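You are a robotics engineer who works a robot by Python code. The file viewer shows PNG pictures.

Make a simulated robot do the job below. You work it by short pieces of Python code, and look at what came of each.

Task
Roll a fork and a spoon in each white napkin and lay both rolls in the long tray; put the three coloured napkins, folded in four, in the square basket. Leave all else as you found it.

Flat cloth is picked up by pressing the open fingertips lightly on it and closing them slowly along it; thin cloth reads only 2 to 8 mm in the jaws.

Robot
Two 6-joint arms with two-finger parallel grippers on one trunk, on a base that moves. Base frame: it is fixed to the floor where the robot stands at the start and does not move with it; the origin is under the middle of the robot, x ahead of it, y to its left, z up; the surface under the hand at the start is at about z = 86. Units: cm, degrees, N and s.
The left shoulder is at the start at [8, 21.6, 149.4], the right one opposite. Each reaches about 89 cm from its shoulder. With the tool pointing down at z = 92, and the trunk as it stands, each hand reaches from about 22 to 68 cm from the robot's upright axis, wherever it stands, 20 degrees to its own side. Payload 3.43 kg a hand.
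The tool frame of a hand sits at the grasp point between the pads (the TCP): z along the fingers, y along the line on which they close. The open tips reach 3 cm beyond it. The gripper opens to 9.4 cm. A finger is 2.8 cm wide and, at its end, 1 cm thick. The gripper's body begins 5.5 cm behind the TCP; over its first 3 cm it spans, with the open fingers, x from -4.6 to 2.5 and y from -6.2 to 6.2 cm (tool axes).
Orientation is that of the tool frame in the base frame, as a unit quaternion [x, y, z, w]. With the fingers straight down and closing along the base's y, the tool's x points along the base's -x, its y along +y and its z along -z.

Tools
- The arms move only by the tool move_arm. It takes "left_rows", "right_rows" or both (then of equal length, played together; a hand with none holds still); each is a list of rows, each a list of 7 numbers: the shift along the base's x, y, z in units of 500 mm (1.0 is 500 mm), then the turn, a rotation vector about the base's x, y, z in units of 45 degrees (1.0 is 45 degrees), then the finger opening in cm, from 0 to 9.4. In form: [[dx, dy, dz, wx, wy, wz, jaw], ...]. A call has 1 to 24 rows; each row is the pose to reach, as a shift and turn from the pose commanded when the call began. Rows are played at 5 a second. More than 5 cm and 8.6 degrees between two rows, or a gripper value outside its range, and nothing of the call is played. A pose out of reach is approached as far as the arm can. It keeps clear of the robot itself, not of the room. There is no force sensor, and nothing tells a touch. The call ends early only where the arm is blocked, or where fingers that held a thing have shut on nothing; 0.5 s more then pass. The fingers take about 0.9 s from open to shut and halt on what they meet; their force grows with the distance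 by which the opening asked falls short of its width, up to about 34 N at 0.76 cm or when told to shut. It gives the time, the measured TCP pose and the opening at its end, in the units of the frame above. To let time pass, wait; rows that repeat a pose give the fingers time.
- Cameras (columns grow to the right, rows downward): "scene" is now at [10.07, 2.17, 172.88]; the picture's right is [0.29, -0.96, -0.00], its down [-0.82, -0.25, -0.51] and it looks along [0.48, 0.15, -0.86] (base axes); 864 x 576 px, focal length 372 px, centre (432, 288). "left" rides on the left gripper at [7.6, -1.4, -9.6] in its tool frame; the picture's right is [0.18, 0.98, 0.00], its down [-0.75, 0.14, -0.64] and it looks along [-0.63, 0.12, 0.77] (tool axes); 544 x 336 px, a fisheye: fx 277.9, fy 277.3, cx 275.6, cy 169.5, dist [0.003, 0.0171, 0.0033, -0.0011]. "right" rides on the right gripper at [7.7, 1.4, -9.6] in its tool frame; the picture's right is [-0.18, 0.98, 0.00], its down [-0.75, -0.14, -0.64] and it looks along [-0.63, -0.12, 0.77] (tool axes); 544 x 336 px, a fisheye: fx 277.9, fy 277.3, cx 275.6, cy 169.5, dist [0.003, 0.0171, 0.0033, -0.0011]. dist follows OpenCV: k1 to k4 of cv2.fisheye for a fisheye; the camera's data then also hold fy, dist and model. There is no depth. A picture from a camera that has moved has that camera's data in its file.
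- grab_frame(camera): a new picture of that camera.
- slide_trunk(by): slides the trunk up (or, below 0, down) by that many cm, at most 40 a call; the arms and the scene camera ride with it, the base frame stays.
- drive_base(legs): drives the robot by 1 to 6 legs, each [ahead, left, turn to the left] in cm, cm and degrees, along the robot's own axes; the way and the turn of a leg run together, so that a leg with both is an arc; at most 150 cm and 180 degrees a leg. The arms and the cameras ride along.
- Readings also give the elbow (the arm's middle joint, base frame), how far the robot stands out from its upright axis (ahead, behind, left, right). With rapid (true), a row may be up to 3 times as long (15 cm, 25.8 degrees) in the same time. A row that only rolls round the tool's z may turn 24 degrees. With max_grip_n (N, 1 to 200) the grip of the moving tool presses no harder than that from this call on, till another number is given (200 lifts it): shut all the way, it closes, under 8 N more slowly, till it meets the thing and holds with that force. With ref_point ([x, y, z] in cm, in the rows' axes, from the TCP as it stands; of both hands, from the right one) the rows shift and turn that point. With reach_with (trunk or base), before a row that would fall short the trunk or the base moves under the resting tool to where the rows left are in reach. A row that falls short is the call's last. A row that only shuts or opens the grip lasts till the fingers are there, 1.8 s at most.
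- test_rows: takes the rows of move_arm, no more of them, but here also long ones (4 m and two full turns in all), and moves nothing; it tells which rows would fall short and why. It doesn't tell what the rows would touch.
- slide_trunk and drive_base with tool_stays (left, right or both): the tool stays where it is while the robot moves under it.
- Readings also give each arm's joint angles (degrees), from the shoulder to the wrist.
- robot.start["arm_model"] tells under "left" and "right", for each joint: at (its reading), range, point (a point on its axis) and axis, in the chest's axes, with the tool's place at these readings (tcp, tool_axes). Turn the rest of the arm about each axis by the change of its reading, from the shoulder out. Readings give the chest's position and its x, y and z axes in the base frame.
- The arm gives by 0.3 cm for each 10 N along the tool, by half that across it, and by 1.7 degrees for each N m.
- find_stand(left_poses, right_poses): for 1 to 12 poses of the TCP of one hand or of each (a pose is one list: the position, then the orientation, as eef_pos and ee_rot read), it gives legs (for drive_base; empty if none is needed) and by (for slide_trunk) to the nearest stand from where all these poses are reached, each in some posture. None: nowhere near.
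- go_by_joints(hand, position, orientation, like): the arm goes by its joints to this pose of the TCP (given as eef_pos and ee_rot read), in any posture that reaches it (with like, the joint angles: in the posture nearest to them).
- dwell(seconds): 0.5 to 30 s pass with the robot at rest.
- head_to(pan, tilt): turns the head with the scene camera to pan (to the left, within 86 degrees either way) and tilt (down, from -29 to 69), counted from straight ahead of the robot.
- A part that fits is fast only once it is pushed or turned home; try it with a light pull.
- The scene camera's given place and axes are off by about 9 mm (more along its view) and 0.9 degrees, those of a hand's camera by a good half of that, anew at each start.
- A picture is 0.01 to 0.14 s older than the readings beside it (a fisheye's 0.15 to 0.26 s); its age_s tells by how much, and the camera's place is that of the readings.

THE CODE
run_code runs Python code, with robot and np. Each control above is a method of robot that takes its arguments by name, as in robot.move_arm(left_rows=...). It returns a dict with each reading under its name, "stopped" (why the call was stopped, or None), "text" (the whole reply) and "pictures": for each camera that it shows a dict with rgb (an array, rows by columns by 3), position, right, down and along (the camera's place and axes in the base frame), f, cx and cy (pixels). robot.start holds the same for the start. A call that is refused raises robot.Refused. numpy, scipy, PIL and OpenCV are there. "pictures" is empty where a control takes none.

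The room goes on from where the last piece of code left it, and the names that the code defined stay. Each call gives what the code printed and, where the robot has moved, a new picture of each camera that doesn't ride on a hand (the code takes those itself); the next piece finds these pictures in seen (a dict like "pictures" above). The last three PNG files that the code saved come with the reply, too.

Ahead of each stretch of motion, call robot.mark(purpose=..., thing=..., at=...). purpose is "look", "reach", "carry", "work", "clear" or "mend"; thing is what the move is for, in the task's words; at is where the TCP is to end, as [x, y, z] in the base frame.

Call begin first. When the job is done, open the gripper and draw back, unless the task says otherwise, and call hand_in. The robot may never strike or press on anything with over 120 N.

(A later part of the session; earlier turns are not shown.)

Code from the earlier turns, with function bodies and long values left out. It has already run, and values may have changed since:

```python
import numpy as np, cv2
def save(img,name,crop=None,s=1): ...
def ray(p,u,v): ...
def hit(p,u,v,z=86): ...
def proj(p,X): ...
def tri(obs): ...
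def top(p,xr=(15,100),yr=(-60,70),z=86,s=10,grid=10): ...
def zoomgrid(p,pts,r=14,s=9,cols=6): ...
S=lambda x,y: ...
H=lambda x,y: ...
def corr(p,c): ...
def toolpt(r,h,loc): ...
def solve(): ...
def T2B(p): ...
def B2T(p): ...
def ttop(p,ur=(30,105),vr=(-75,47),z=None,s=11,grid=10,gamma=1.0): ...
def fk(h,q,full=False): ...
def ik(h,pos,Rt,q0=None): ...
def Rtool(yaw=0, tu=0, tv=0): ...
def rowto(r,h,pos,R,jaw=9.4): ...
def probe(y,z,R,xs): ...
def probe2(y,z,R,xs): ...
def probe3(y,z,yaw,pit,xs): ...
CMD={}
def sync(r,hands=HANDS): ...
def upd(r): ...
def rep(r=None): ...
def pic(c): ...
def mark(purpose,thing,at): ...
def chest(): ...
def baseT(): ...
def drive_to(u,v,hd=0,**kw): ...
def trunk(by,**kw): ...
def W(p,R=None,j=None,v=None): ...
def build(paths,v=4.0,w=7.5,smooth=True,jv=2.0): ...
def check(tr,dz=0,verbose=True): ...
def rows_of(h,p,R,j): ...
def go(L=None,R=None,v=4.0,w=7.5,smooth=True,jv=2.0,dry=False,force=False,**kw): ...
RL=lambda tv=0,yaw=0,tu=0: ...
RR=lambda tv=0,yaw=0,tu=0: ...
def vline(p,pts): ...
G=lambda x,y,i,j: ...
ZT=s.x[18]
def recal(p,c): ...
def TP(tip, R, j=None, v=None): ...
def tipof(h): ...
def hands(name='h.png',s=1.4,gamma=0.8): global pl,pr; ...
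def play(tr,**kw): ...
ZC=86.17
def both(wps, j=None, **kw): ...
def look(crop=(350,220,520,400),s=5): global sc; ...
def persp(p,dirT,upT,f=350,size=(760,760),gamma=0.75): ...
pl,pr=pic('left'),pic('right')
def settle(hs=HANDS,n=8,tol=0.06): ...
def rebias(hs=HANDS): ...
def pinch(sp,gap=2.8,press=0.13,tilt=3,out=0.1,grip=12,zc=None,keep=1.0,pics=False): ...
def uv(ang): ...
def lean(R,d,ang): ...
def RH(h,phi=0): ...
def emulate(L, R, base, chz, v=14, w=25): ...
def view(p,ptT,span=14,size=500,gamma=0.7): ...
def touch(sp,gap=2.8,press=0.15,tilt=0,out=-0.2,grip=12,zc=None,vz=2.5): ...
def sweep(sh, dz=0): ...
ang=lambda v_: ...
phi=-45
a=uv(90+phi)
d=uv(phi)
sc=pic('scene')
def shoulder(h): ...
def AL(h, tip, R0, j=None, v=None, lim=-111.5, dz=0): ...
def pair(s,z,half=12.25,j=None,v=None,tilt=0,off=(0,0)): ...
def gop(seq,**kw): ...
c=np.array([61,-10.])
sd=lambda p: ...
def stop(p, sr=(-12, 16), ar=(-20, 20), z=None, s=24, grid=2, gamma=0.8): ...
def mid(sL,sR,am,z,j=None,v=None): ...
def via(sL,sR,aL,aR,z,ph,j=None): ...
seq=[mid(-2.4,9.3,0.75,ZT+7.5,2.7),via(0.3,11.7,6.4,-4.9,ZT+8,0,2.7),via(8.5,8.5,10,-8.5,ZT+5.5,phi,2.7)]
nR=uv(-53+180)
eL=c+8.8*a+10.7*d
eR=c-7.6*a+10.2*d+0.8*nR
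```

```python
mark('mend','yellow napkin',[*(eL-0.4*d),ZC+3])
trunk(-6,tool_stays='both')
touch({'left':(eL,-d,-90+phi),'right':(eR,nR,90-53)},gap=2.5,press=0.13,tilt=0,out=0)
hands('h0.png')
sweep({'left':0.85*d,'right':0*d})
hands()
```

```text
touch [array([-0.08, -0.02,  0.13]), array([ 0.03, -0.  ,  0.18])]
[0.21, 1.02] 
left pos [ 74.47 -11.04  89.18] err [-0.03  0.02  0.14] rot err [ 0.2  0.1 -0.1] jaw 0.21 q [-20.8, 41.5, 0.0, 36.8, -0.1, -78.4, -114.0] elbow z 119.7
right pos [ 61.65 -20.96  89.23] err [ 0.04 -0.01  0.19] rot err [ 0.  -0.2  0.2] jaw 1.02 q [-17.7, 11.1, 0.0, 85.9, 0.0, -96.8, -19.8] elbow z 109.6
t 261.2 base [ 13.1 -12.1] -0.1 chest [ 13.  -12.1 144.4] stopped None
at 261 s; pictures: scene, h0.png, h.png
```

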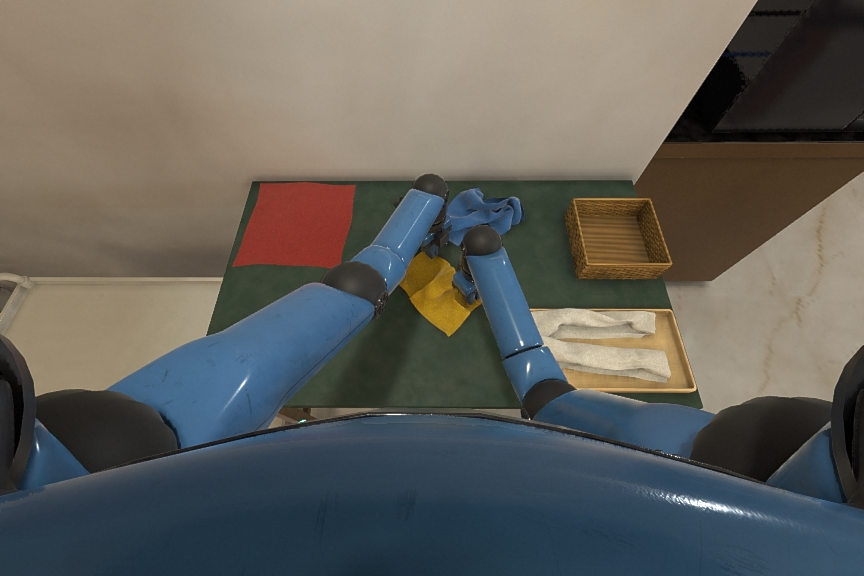

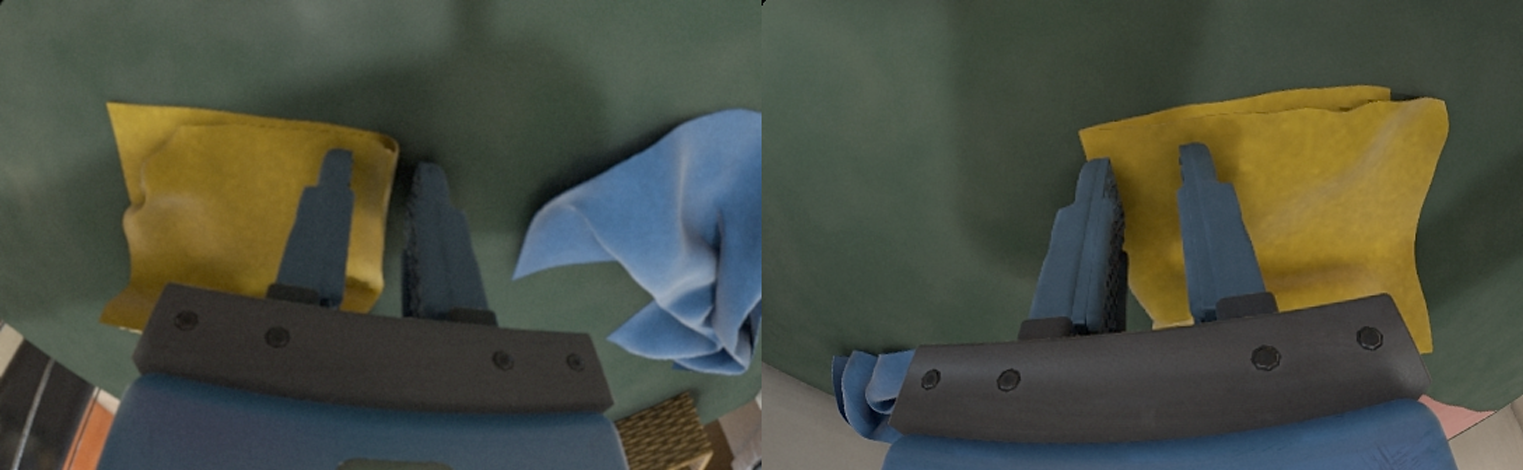

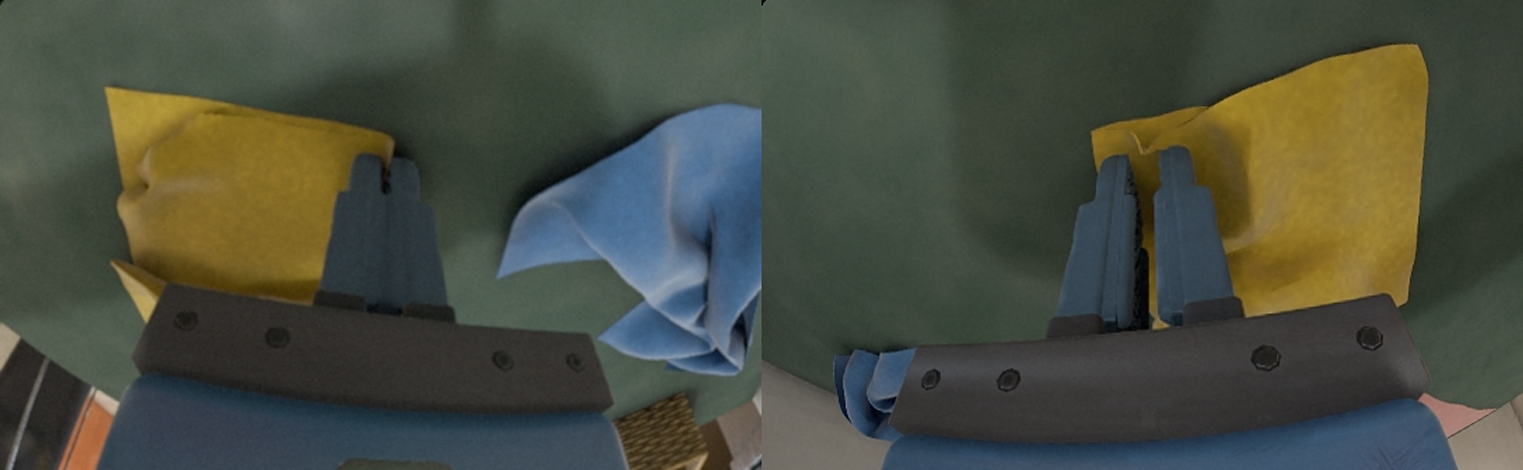

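```python
go(None,[W(CMD['right'][0]+[0,0,0.1],None,0,0.05)],max_grip_n=18)
settle(['right']);rep()
look((330,190,530,360),5)
```

```text
[0.93] 
left pos [ 74.49 -11.05  89.18] err [-0.02  0.01  0.14] rot err [ 0.2  0.2 -0.1] jaw 0.21 q [-20.8, 41.5, 0.0, 36.8, -0.1, -78.5, -113.9] elbow z 119.7
right pos [ 61.63 -20.95  89.24] err [0.03 0.   0.1 ] rot err [0.  0.  0.2] jaw 0.93 q [-17.7, 11.2, 0.0, 85.8, 0.0, -97.0, -19.8] elbow z 109.6
t 262.2 base [ 13.1 -12.1] -0.1 chest [ 13.1 -12.1 144.4] stopped None
at 262 s; pictures: scene, h.png, s.png
```

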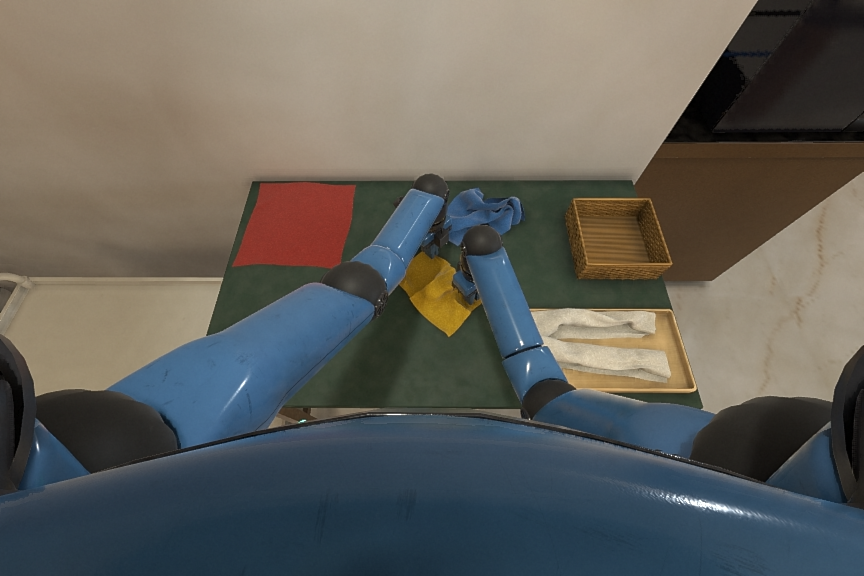

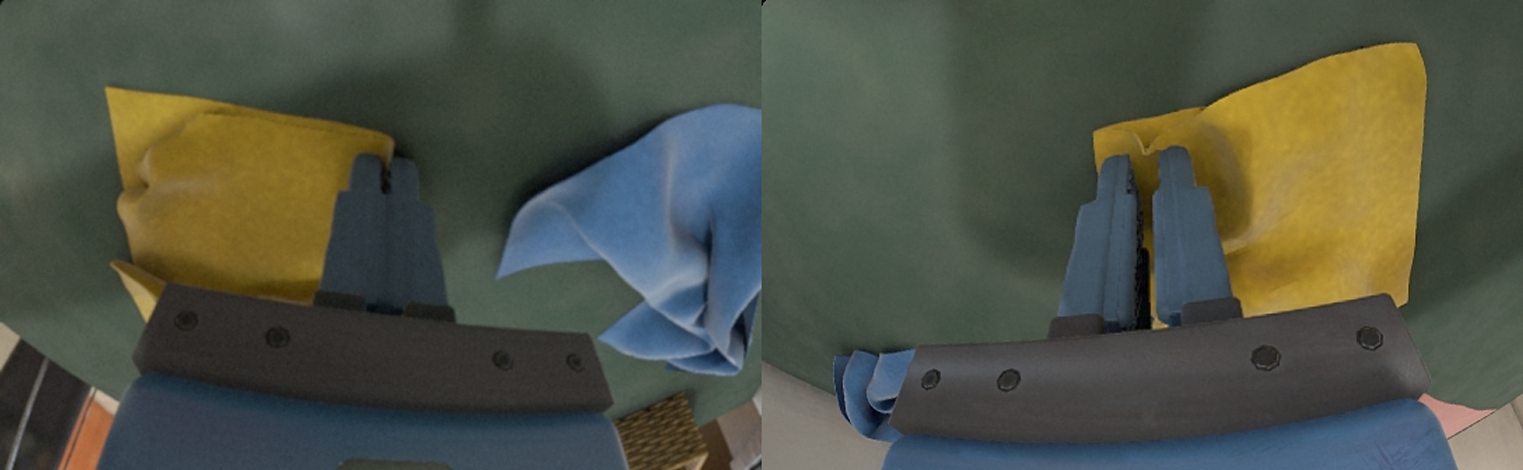

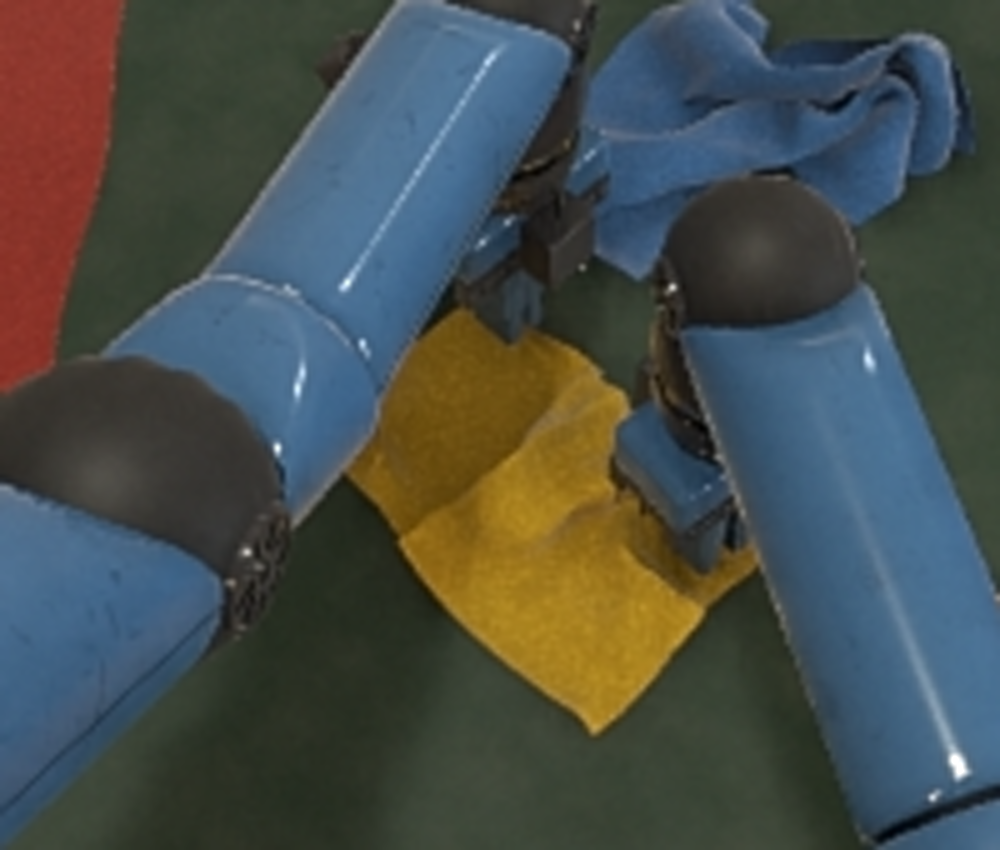

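```python
mark('mend','yellow napkin',[*(c+11.2*a-1*d),ZT+19])
go([W(CMD['left'][0]+[0,0,0.5],None,0,0.3),W(CMD['left'][0]+[0,0,2.5],None,0,1.5)],[W(CMD['right'][0]+[0,0,0.4],None,0,0.3),W(CMD['right'][0]+[0,0,2.4],None,0,1.5)],max_grip_n=18)
rep()
look((330,190,530,360),5)
```

```text
NOTE ['stopped in row 3 (right hand): the held thing left the tool; the commanded pose is now the measured one']
left pos [ 74.53 -11.05  91.51] err [ 0.03  0.01 -0.03] rot err [ 0.2  0.2 -0.1] jaw 0.21 q [-20.8, 39.4, 0.0, 45.1, -0.1, -84.7, -114.0] elbow z 118.8
right pos [ 61.58 -20.97  91.46] err [-0.02 -0.02 -0.08] rot err [-0.   0.1  0.1] jaw 0.0 q [-17.7, 11.2, 0.0, 89.8, 0.1, -101.1, -19.7] elbow z 109.6
t 263.3 base [ 13.1 -12.1] -0.1 chest [ 13.2 -12.1 144.4] stopped stopped in row 3 (right hand): the held thing left the tool; the commanded pose is now the measured one
Traceback (most recent call last):
  File "code85", line 2, in <module>
    go([W(CMD['left'][0]+[0,0,0.5],None,0,0.3),W(CMD['left'][0]+[0,0,2.5],None,0,1.5)],[W(CMD['right'][0]+[0,0,0.4],None,0,0.3),W(CMD['right'][0]+[0,0,2.4],None,0,1.5)],max_grip_n=18)
    ~~^^^^^^^^^^^^^^^^^^^^^^^^^^^^^^^^^^^^^^^^^^^^^^^^^^^^^^^^^^^^^^^^^^^^^^^^^^^^^^^^^^^^^^^^^^^^^^^^^^^^^^^^^^^^^^^^^^^^^^^^^^^^^^^^^^^^^^^^^^^^^^^^^^^^^^^^^^^^^^^^^^^^^^^^^^^^^^^^^
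  File "code11", line 57, in go
    return play(tr,**kw)
  File "code18", line 11, in play
    rep();sync(r,list(tr));raise RuntimeError('stopped: %s'%r['stopped'])
                           ^^^^^^^^^^^^^^^^^^^^^^^^^^^^^^^^^^^^^^^^^^^^^^
RuntimeError: stopped: stopped in row 3 (right hand): the held thing left the tool; the commanded pose is now the measured one
at 263 s; pictures: scene
```

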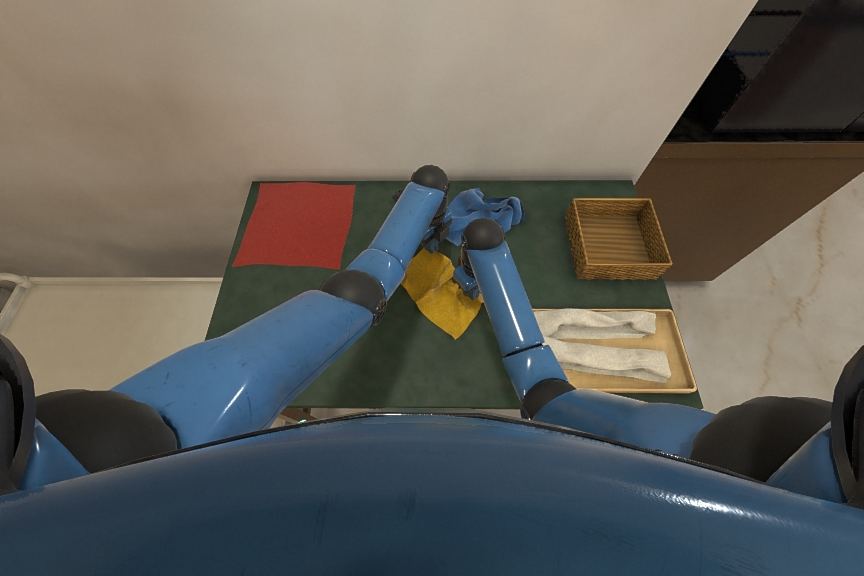

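```python
look((330,190,530,360),5)
save(np.hstack([stop(pl,(-8,14),(0,16),s=40,grid=1,gamma=0.7),stop(pr,(-8,14),(-14,2),s=40,grid=1,gamma=0.7)]),'t.png')
```

```text
at 263 s; pictures: h.png, s.png, t.png
```

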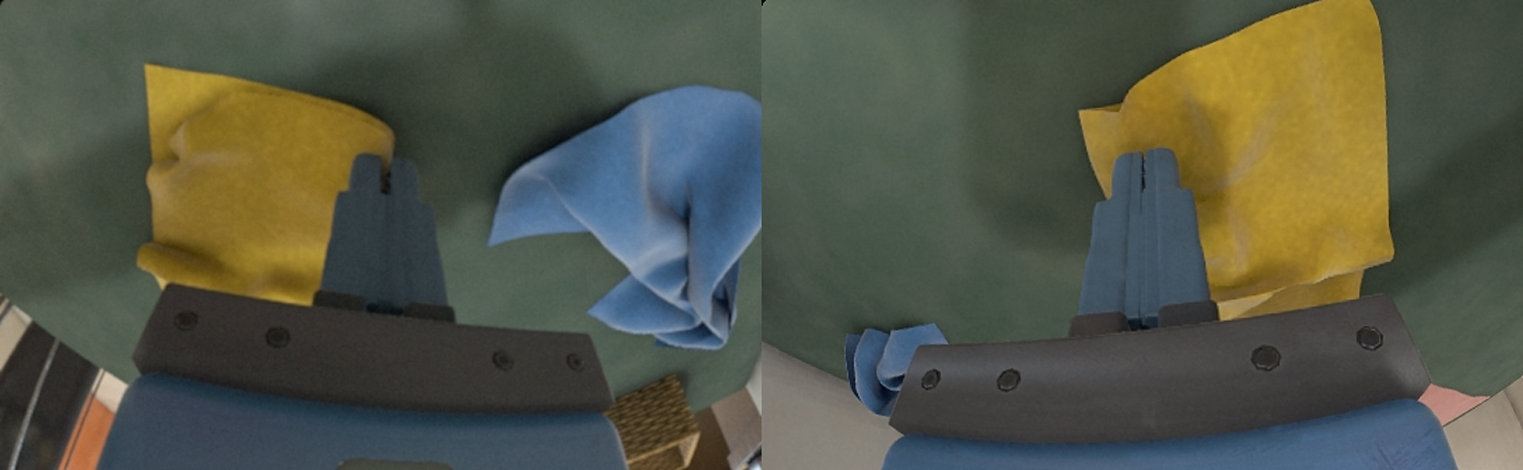

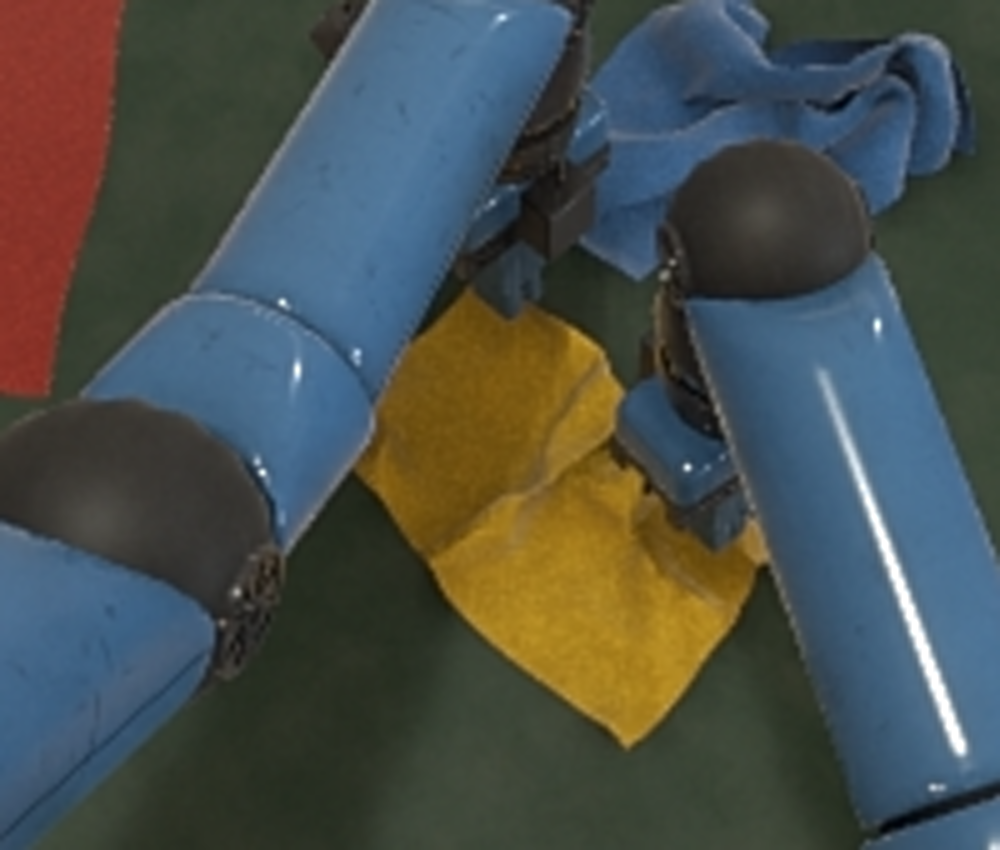

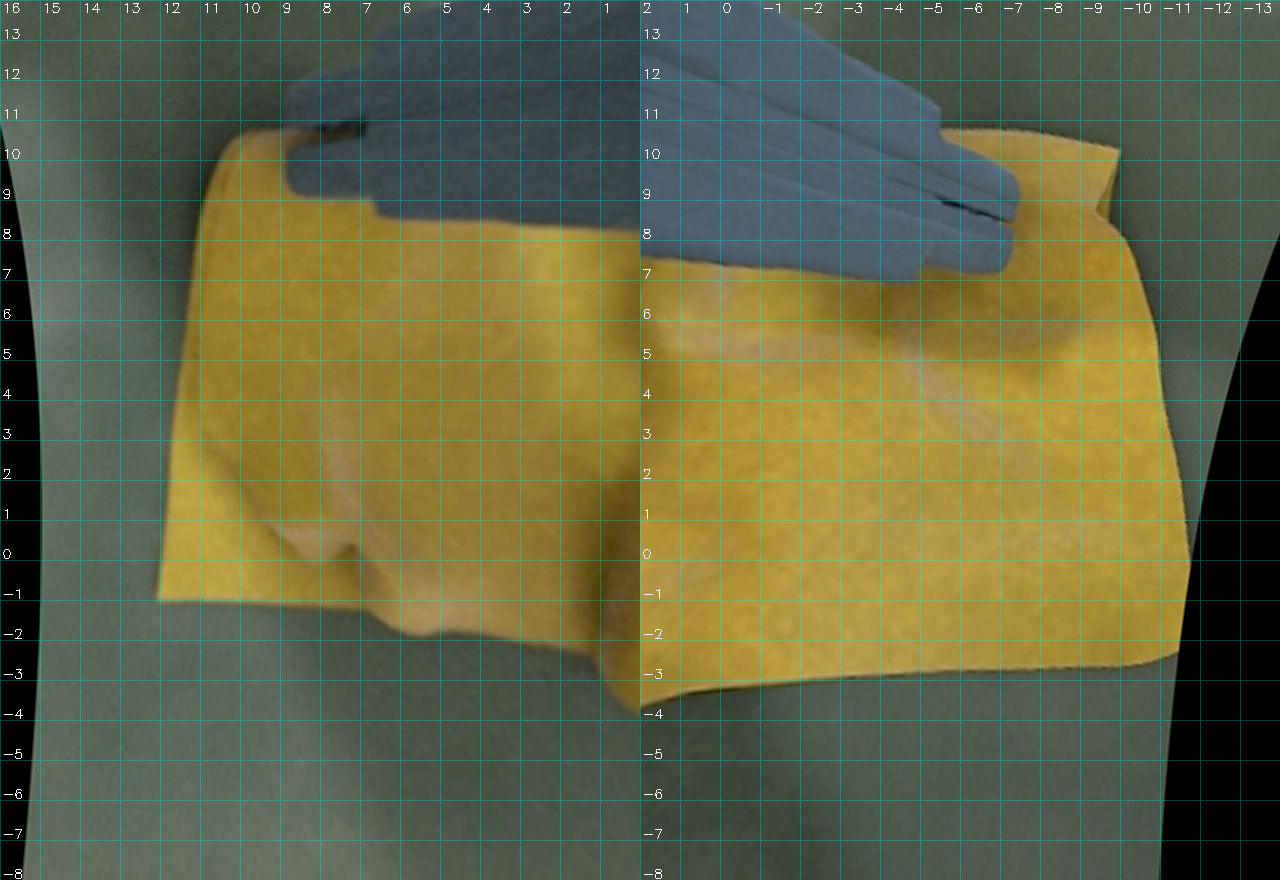

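```python
pR=c-7.6*a+8.95*d
mark('mend','yellow napkin',[*pR,ZC+3])
go(None,[TP([*pR,ZT+2.8],RH('right',-50),3.9)],jv=10,max_grip_n=200)
rep();hands()
save(np.hstack([view(pr,[*(c-8.5*a+7*d),ZT+0.5],span=10,size=750),stop(pr,(1,13.5),(-13,-1),s=60,grid=1,gamma=0.7)]),'t.png')
```

```text
left pos [ 74.56 -11.06  91.49] err [ 0.03 -0.01 -0.02] rot err [0. 0. 0.] jaw 0.21 q [-20.8, 39.4, 0.0, 45.0, -0.1, -84.6, -114.0] elbow z 118.8
right pos [ 62.   -21.75  91.72] err [ 0.05 -0.04  0.02] rot err [0.1 0.2 0.3] jaw 3.9 q [-16.5, 11.5, 0.0, 89.8, 0.1, -101.6, -24.0] elbow z 109.6
t 264.1 base [ 13.1 -12.1] -0.1 chest [ 13.2 -12.1 144.4] stopped None
at 264 s; pictures: scene, h.png, t.png
```

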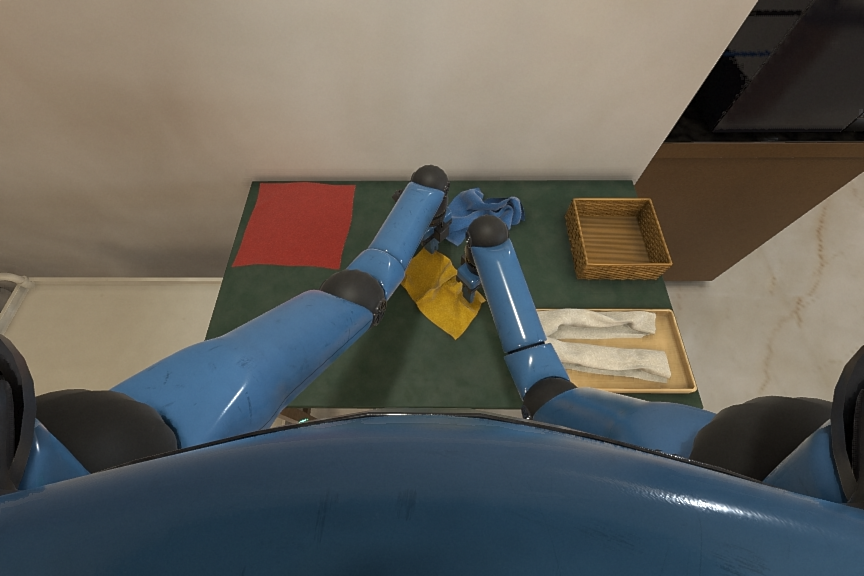

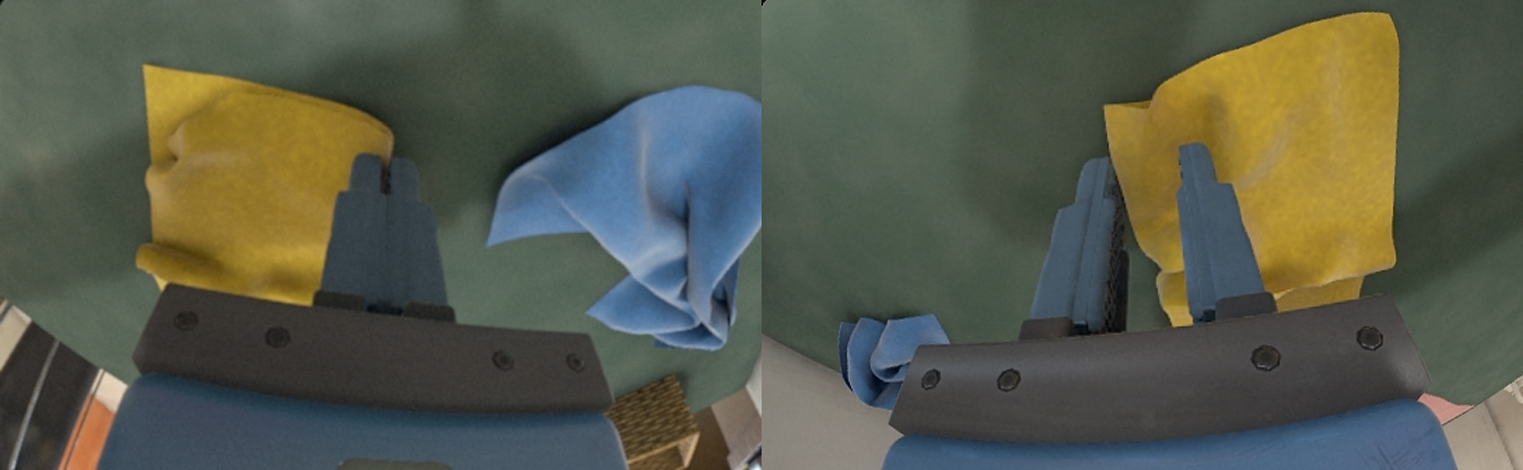

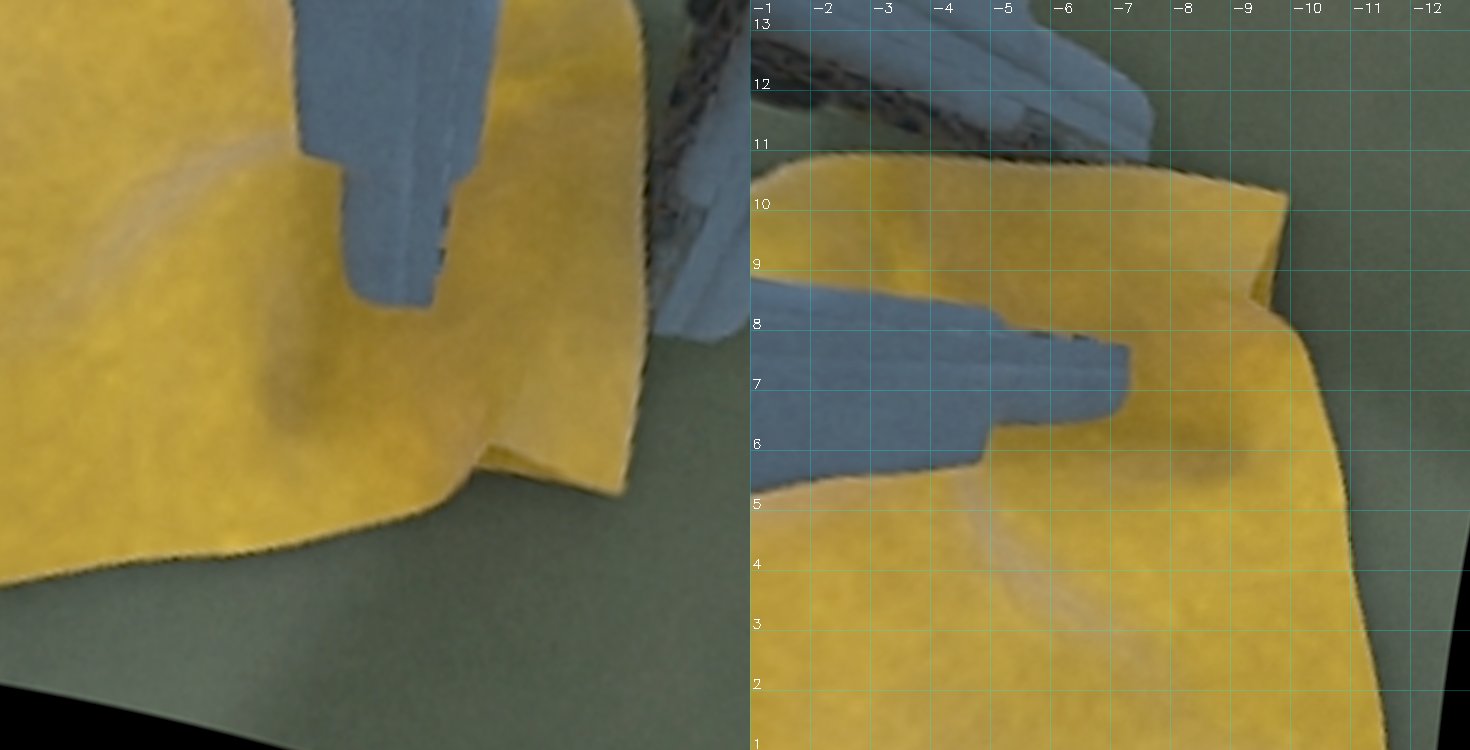

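```python
nR=uv(-50+180)
eR=c-7.7*a+10.95*d
touch({'right':(eR,nR,90-50)},gap=3.9,press=0.05,tilt=0,out=0)
hands('h0.png')
sweep({'right':-1.6*nR})
hands()
```

```text
touch [array([ 0.01, -0.04,  0.1 ])]
[1.08] 
left pos [ 74.52 -11.04  91.51] err [-0.01  0.01  0.  ] rot err [0. 0. 0.] jaw 0.21 q [-20.8, 39.4, 0.0, 45.0, -0.1, -84.6, -114.0] elbow z 118.8
right pos [ 63.09 -22.89  89.23] err [0.01 0.02 0.11] rot err [-0.2  0.2  0.1] jaw 1.08 q [-14.7, 12.6, 0.0, 83.9, -0.1, -96.6, -25.8] elbow z 109.9
t 271.8 base [ 13.1 -12.1] -0.1 chest [ 13.1 -12.1 144.4] stopped None
at 272 s; pictures: scene, h0.png, h.png
```

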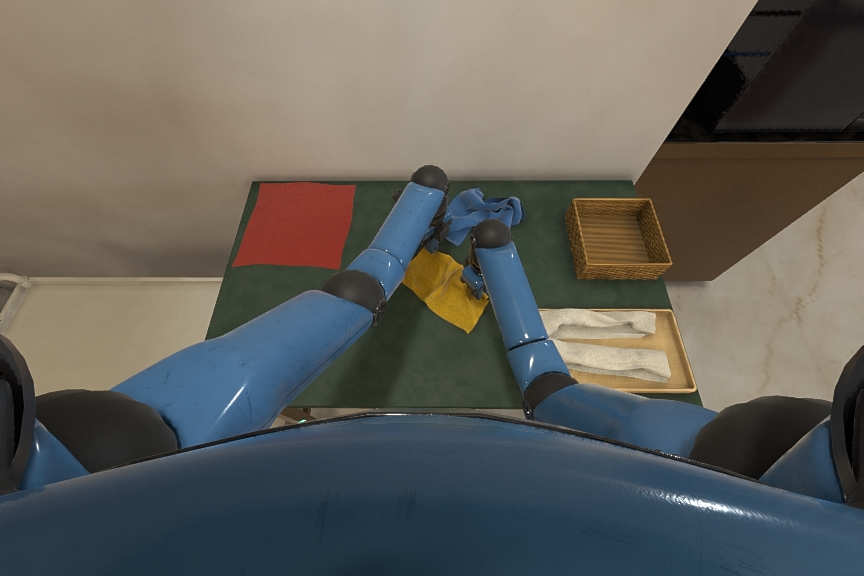

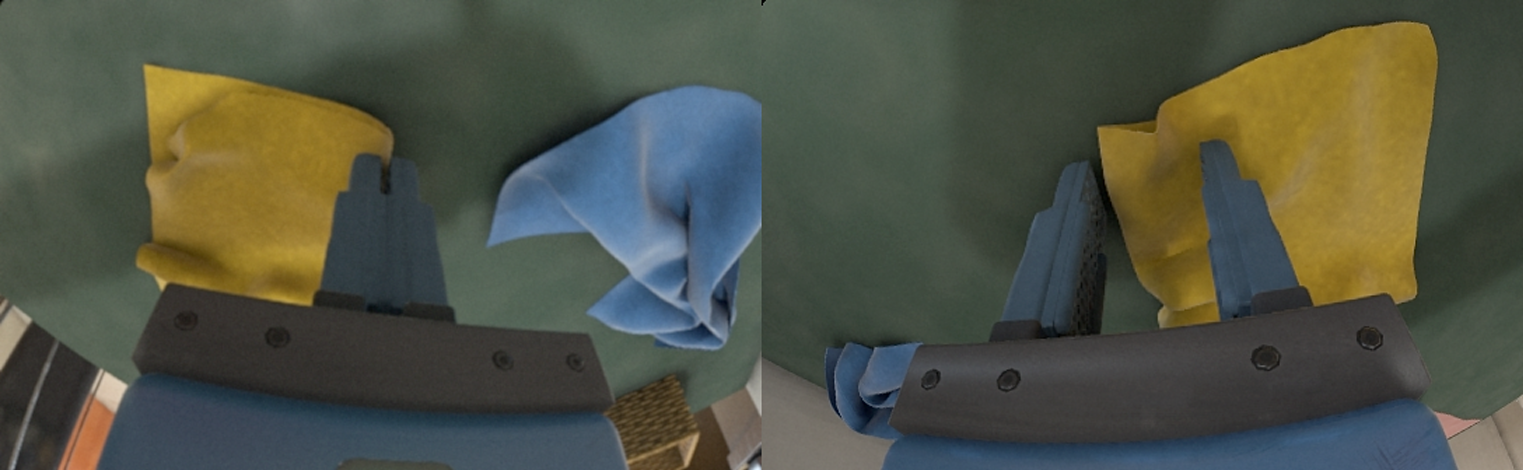

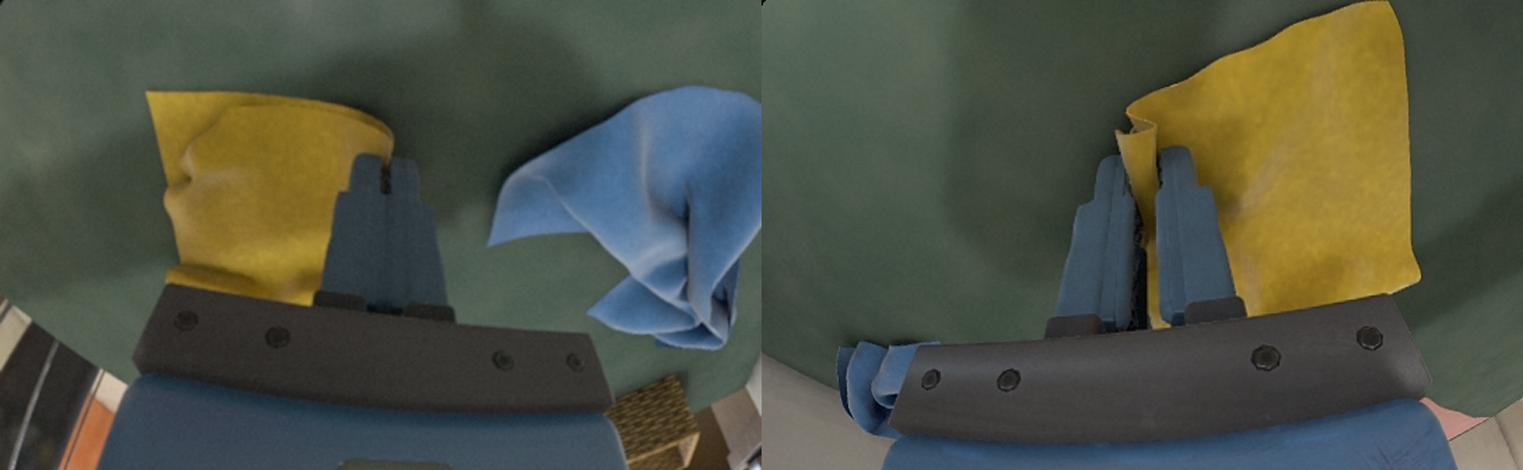

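```python
sc=pic('scene')
save(np.hstack([view(pr,tipof('right')+[0,0,0.5],span=8,size=750),cv2.resize(np.asarray(sc['rgb'])[230:345,395:510].astype(np.uint8),(750,750),interpolation=cv2.INTER_CUBIC)]),'t.png')
```

```text
at 272 s; pictures: t.png
```

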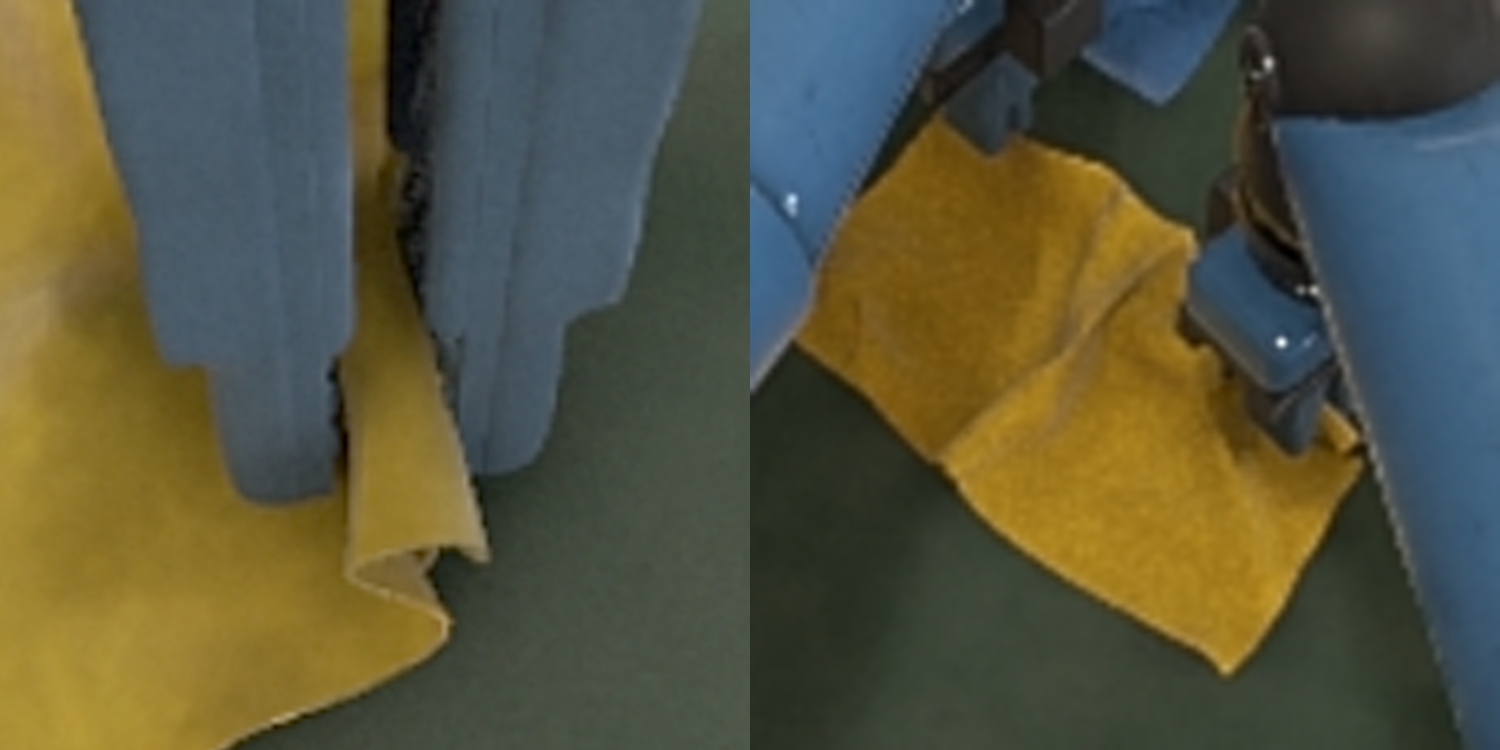

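```python
mark('mend','yellow napkin',[*(c+11.2*a-1*d),ZT+19])
p0=CMD['right'][0].copy()
go(None,[W(p0+[0,0,0.1],None,0,0.04),W(p0+[0,0,0.8],None,0,0.25)],max_grip_n=30)
rep();hands()
save(view(pr,tipof('right')+[0,0,0.5],span=8,size=750),'t.png')
```

```text
left pos [ 74.54 -11.05  91.5 ] err [ 0.01 -0.   -0.01] rot err [0. 0. 0.] jaw 0.21 q [-20.8, 39.4, 0.0, 45.0, -0.1, -84.6, -114.0] elbow z 118.8
right pos [ 63.07 -22.91  89.94] err [-0.    0.01  0.02] rot err [-0.2  0.2  0.3] jaw 0.9 q [-14.7, 12.6, 0.0, 85.2, -0.1, -98.0, -25.9] elbow z 109.8
t 273.3 base [ 13.1 -12.1] -0.1 chest [ 13.2 -12.1 144.4] stopped None
at 273 s; pictures: scene, h.png, t.png
```

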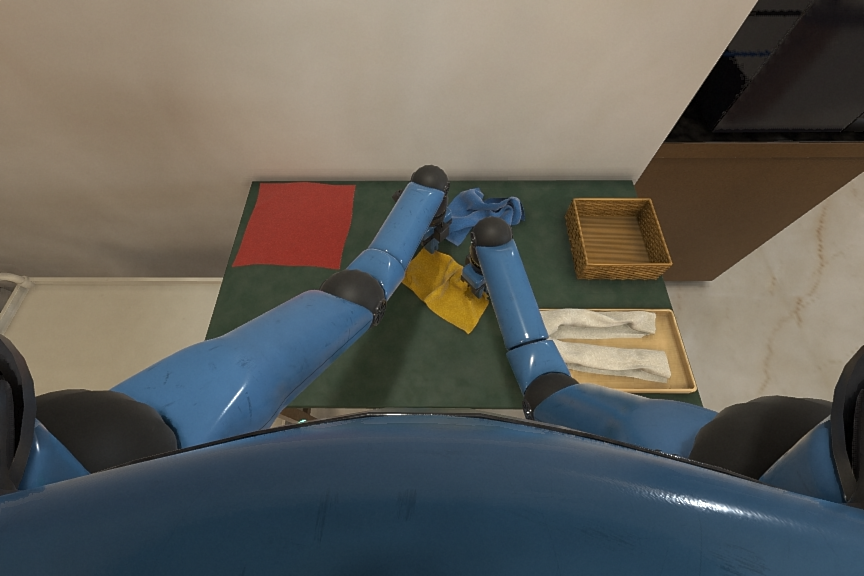

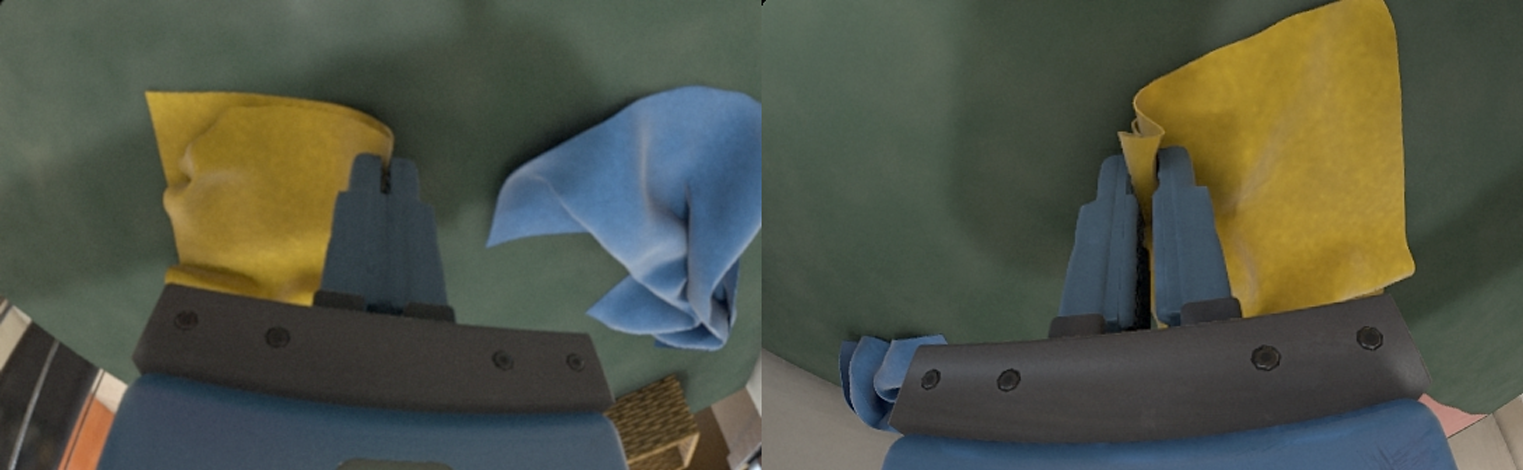

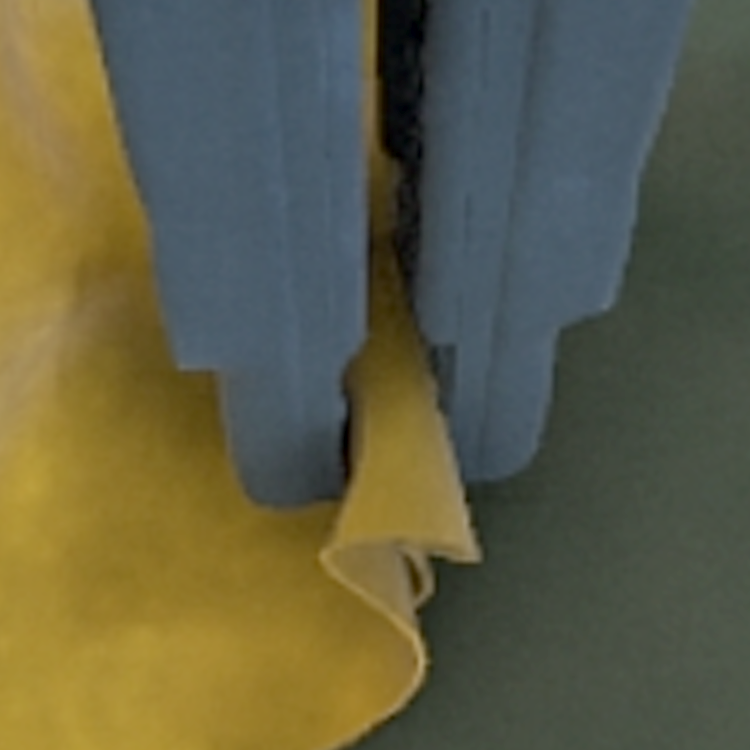

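```python
o=(0.6,0.6)
seq=[pair(9.3,5,8.9,off=o),pair(5.5,11,10.2,off=o),pair(0,16.5,10.8,off=o)]
gop(seq,v=2.5,max_grip_n=15)
rep()
look((330,180,560,380),4.5)
```

```text
left pos [ 68.47  -1.79 105.34] err [0.02 0.01 0.  ] rot err [ 0.2  0.1 -0. ] jaw 0.21 q [-13.1, 19.4, 0.0, 103.3, -0.1, -110.7, -121.7] elbow z 111.4
right pos [ 53.   -17.71 105.25] err [ 0.04 -0.08 -0.01] rot err [0.  0.2 0. ] jaw 0.3 q [-26.8, -2.3, 0.0, 130.6, 0.2, -110.5, -18.3] elbow z 108.0
t 275.5 base [ 13.1 -12.1] -0.1 chest [ 13.2 -12.1 144.4] stopped None
at 276 s; pictures: scene, h.png, s.png
```

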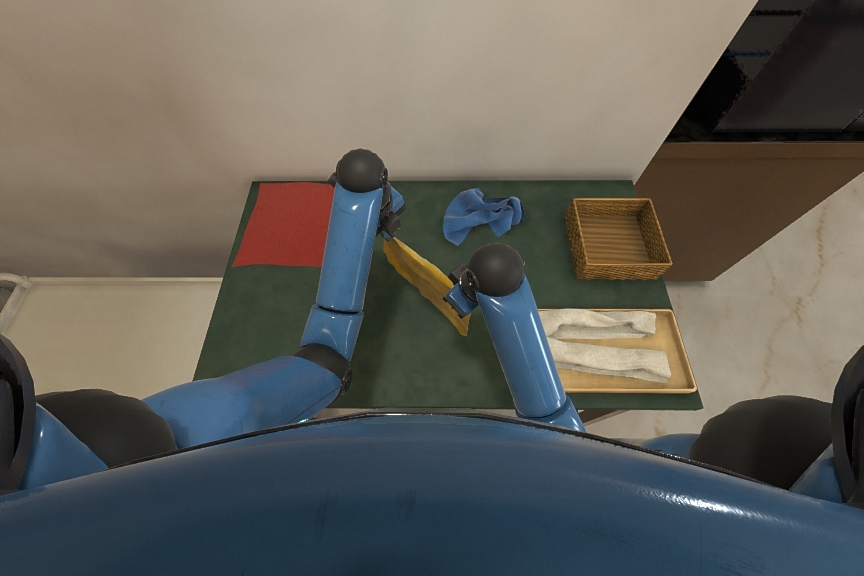

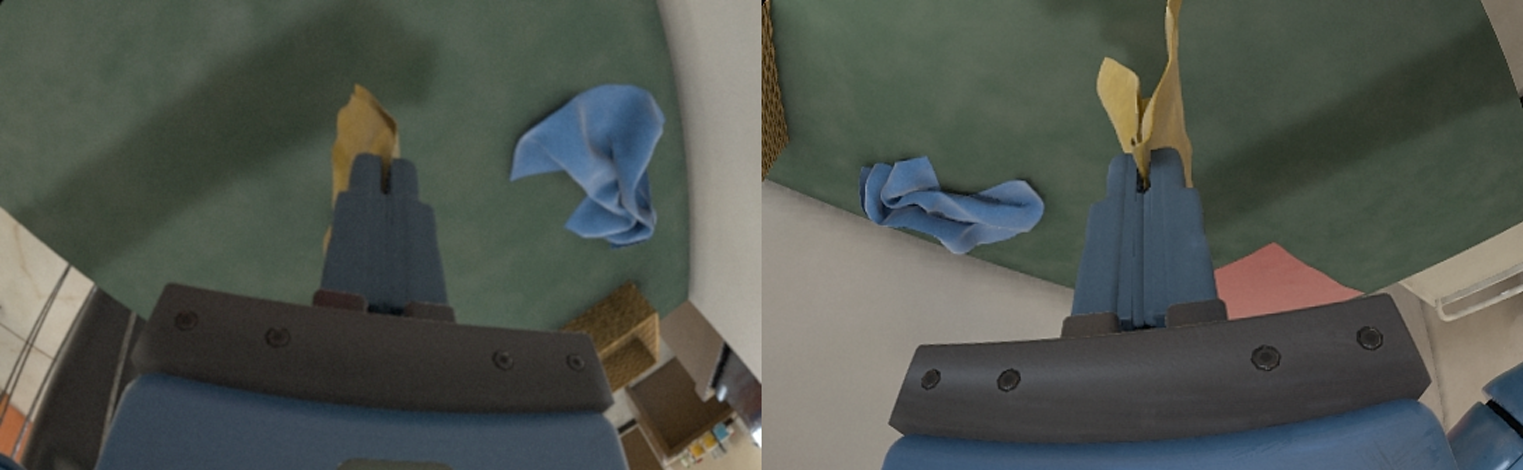

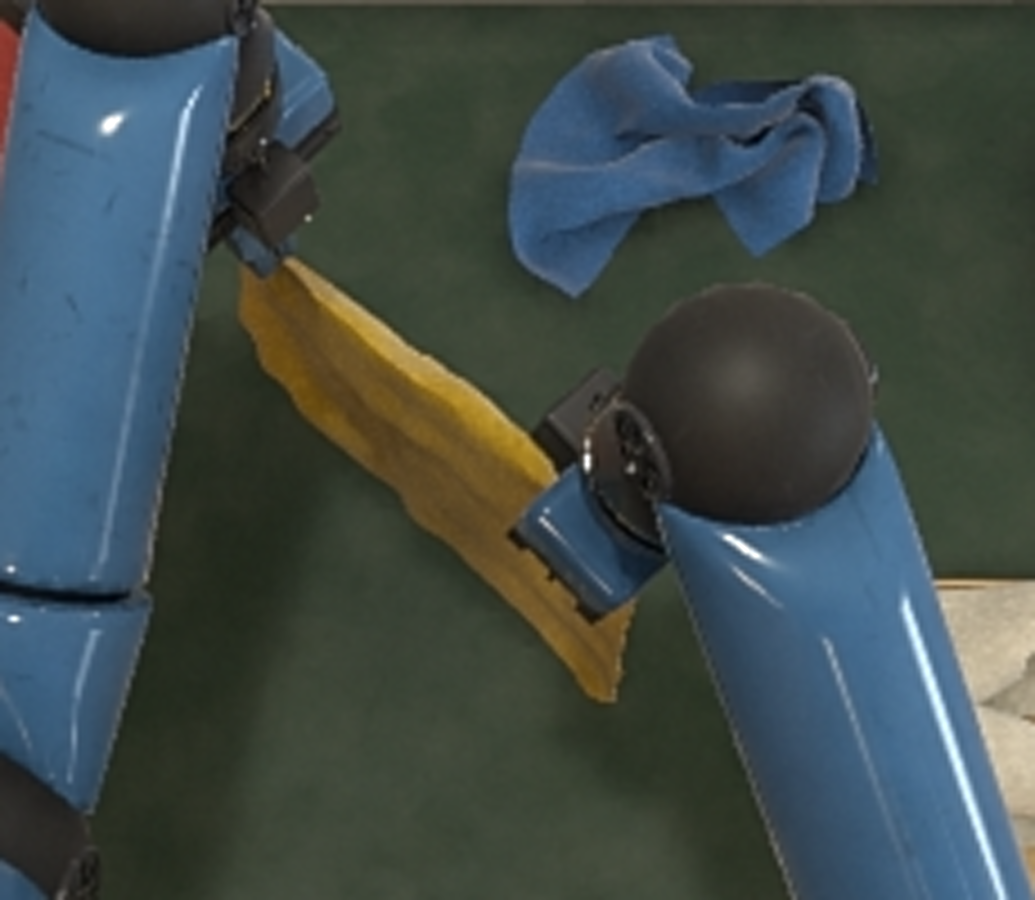

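```python
def front(p,s0=0,ar=(-18,18),zr=(-2,20),s=30,grid=2,gamma=0.8):
    Z_,A_=np.meshgrid(zr[1]-np.arange(int((zr[1]-zr[0])*s))/s,ar[1]-np.arange(int((ar[1]-ar[0])*s))/s,indexing='ij')
    Pxy=c+s0*d+A_[...,None]*a
    q=proj(p,T2B(np.concatenate([Pxy,(ZT+Z_)[...,None]],-1))).astype(np.float32)
    im=cv2.remap(np.asarray(p['rgb']).astype(np.uint8),q[...,0],q[...,1],cv2.INTER_CUBIC);im=(255*(im/255.)**gamma).astype(np.uint8);ov=im.copy()
    SS=range(int(np.ceil(zr[0]/grid)*grid),int(zr[1])+1,grid);AA=range(int(np.ceil(ar[0]/grid)*grid),int(ar[1])+1,grid)
    for x in SS: cv2.line(ov,(0,int((zr[1]-x)*s)),(im.shape[1],int((zr[1]-x)*s)),(0,255,255),1)
    for y in AA: cv2.line(ov,(int((ar[1]-y)*s),0),(int((ar[1]-y)*s),im.shape[0]),(0,255,255),1)
    im=cv2.addWeighted(ov,0.25,im,0.75,0)
    for x in SS: cv2.putText(im,str(x),(2,int((zr[1]-x)*s)-2),0,0.45,(255,255,255),1)
    for y in AA: cv2.putText(im,str(y),(int((ar[1]-y)*s)+2,12),0,0.45,(255,255,255),1)
    return im
save(front(sc,0),'t.png')
save(np.hstack([view(pl,[*(c+13*a),ZT+8],span=16,size=750),view(pr,[*(c-13*a),ZT+8],span=16,size=750)]),'v.png')
```

```text
at 276 s; pictures: t.png, v.png
```

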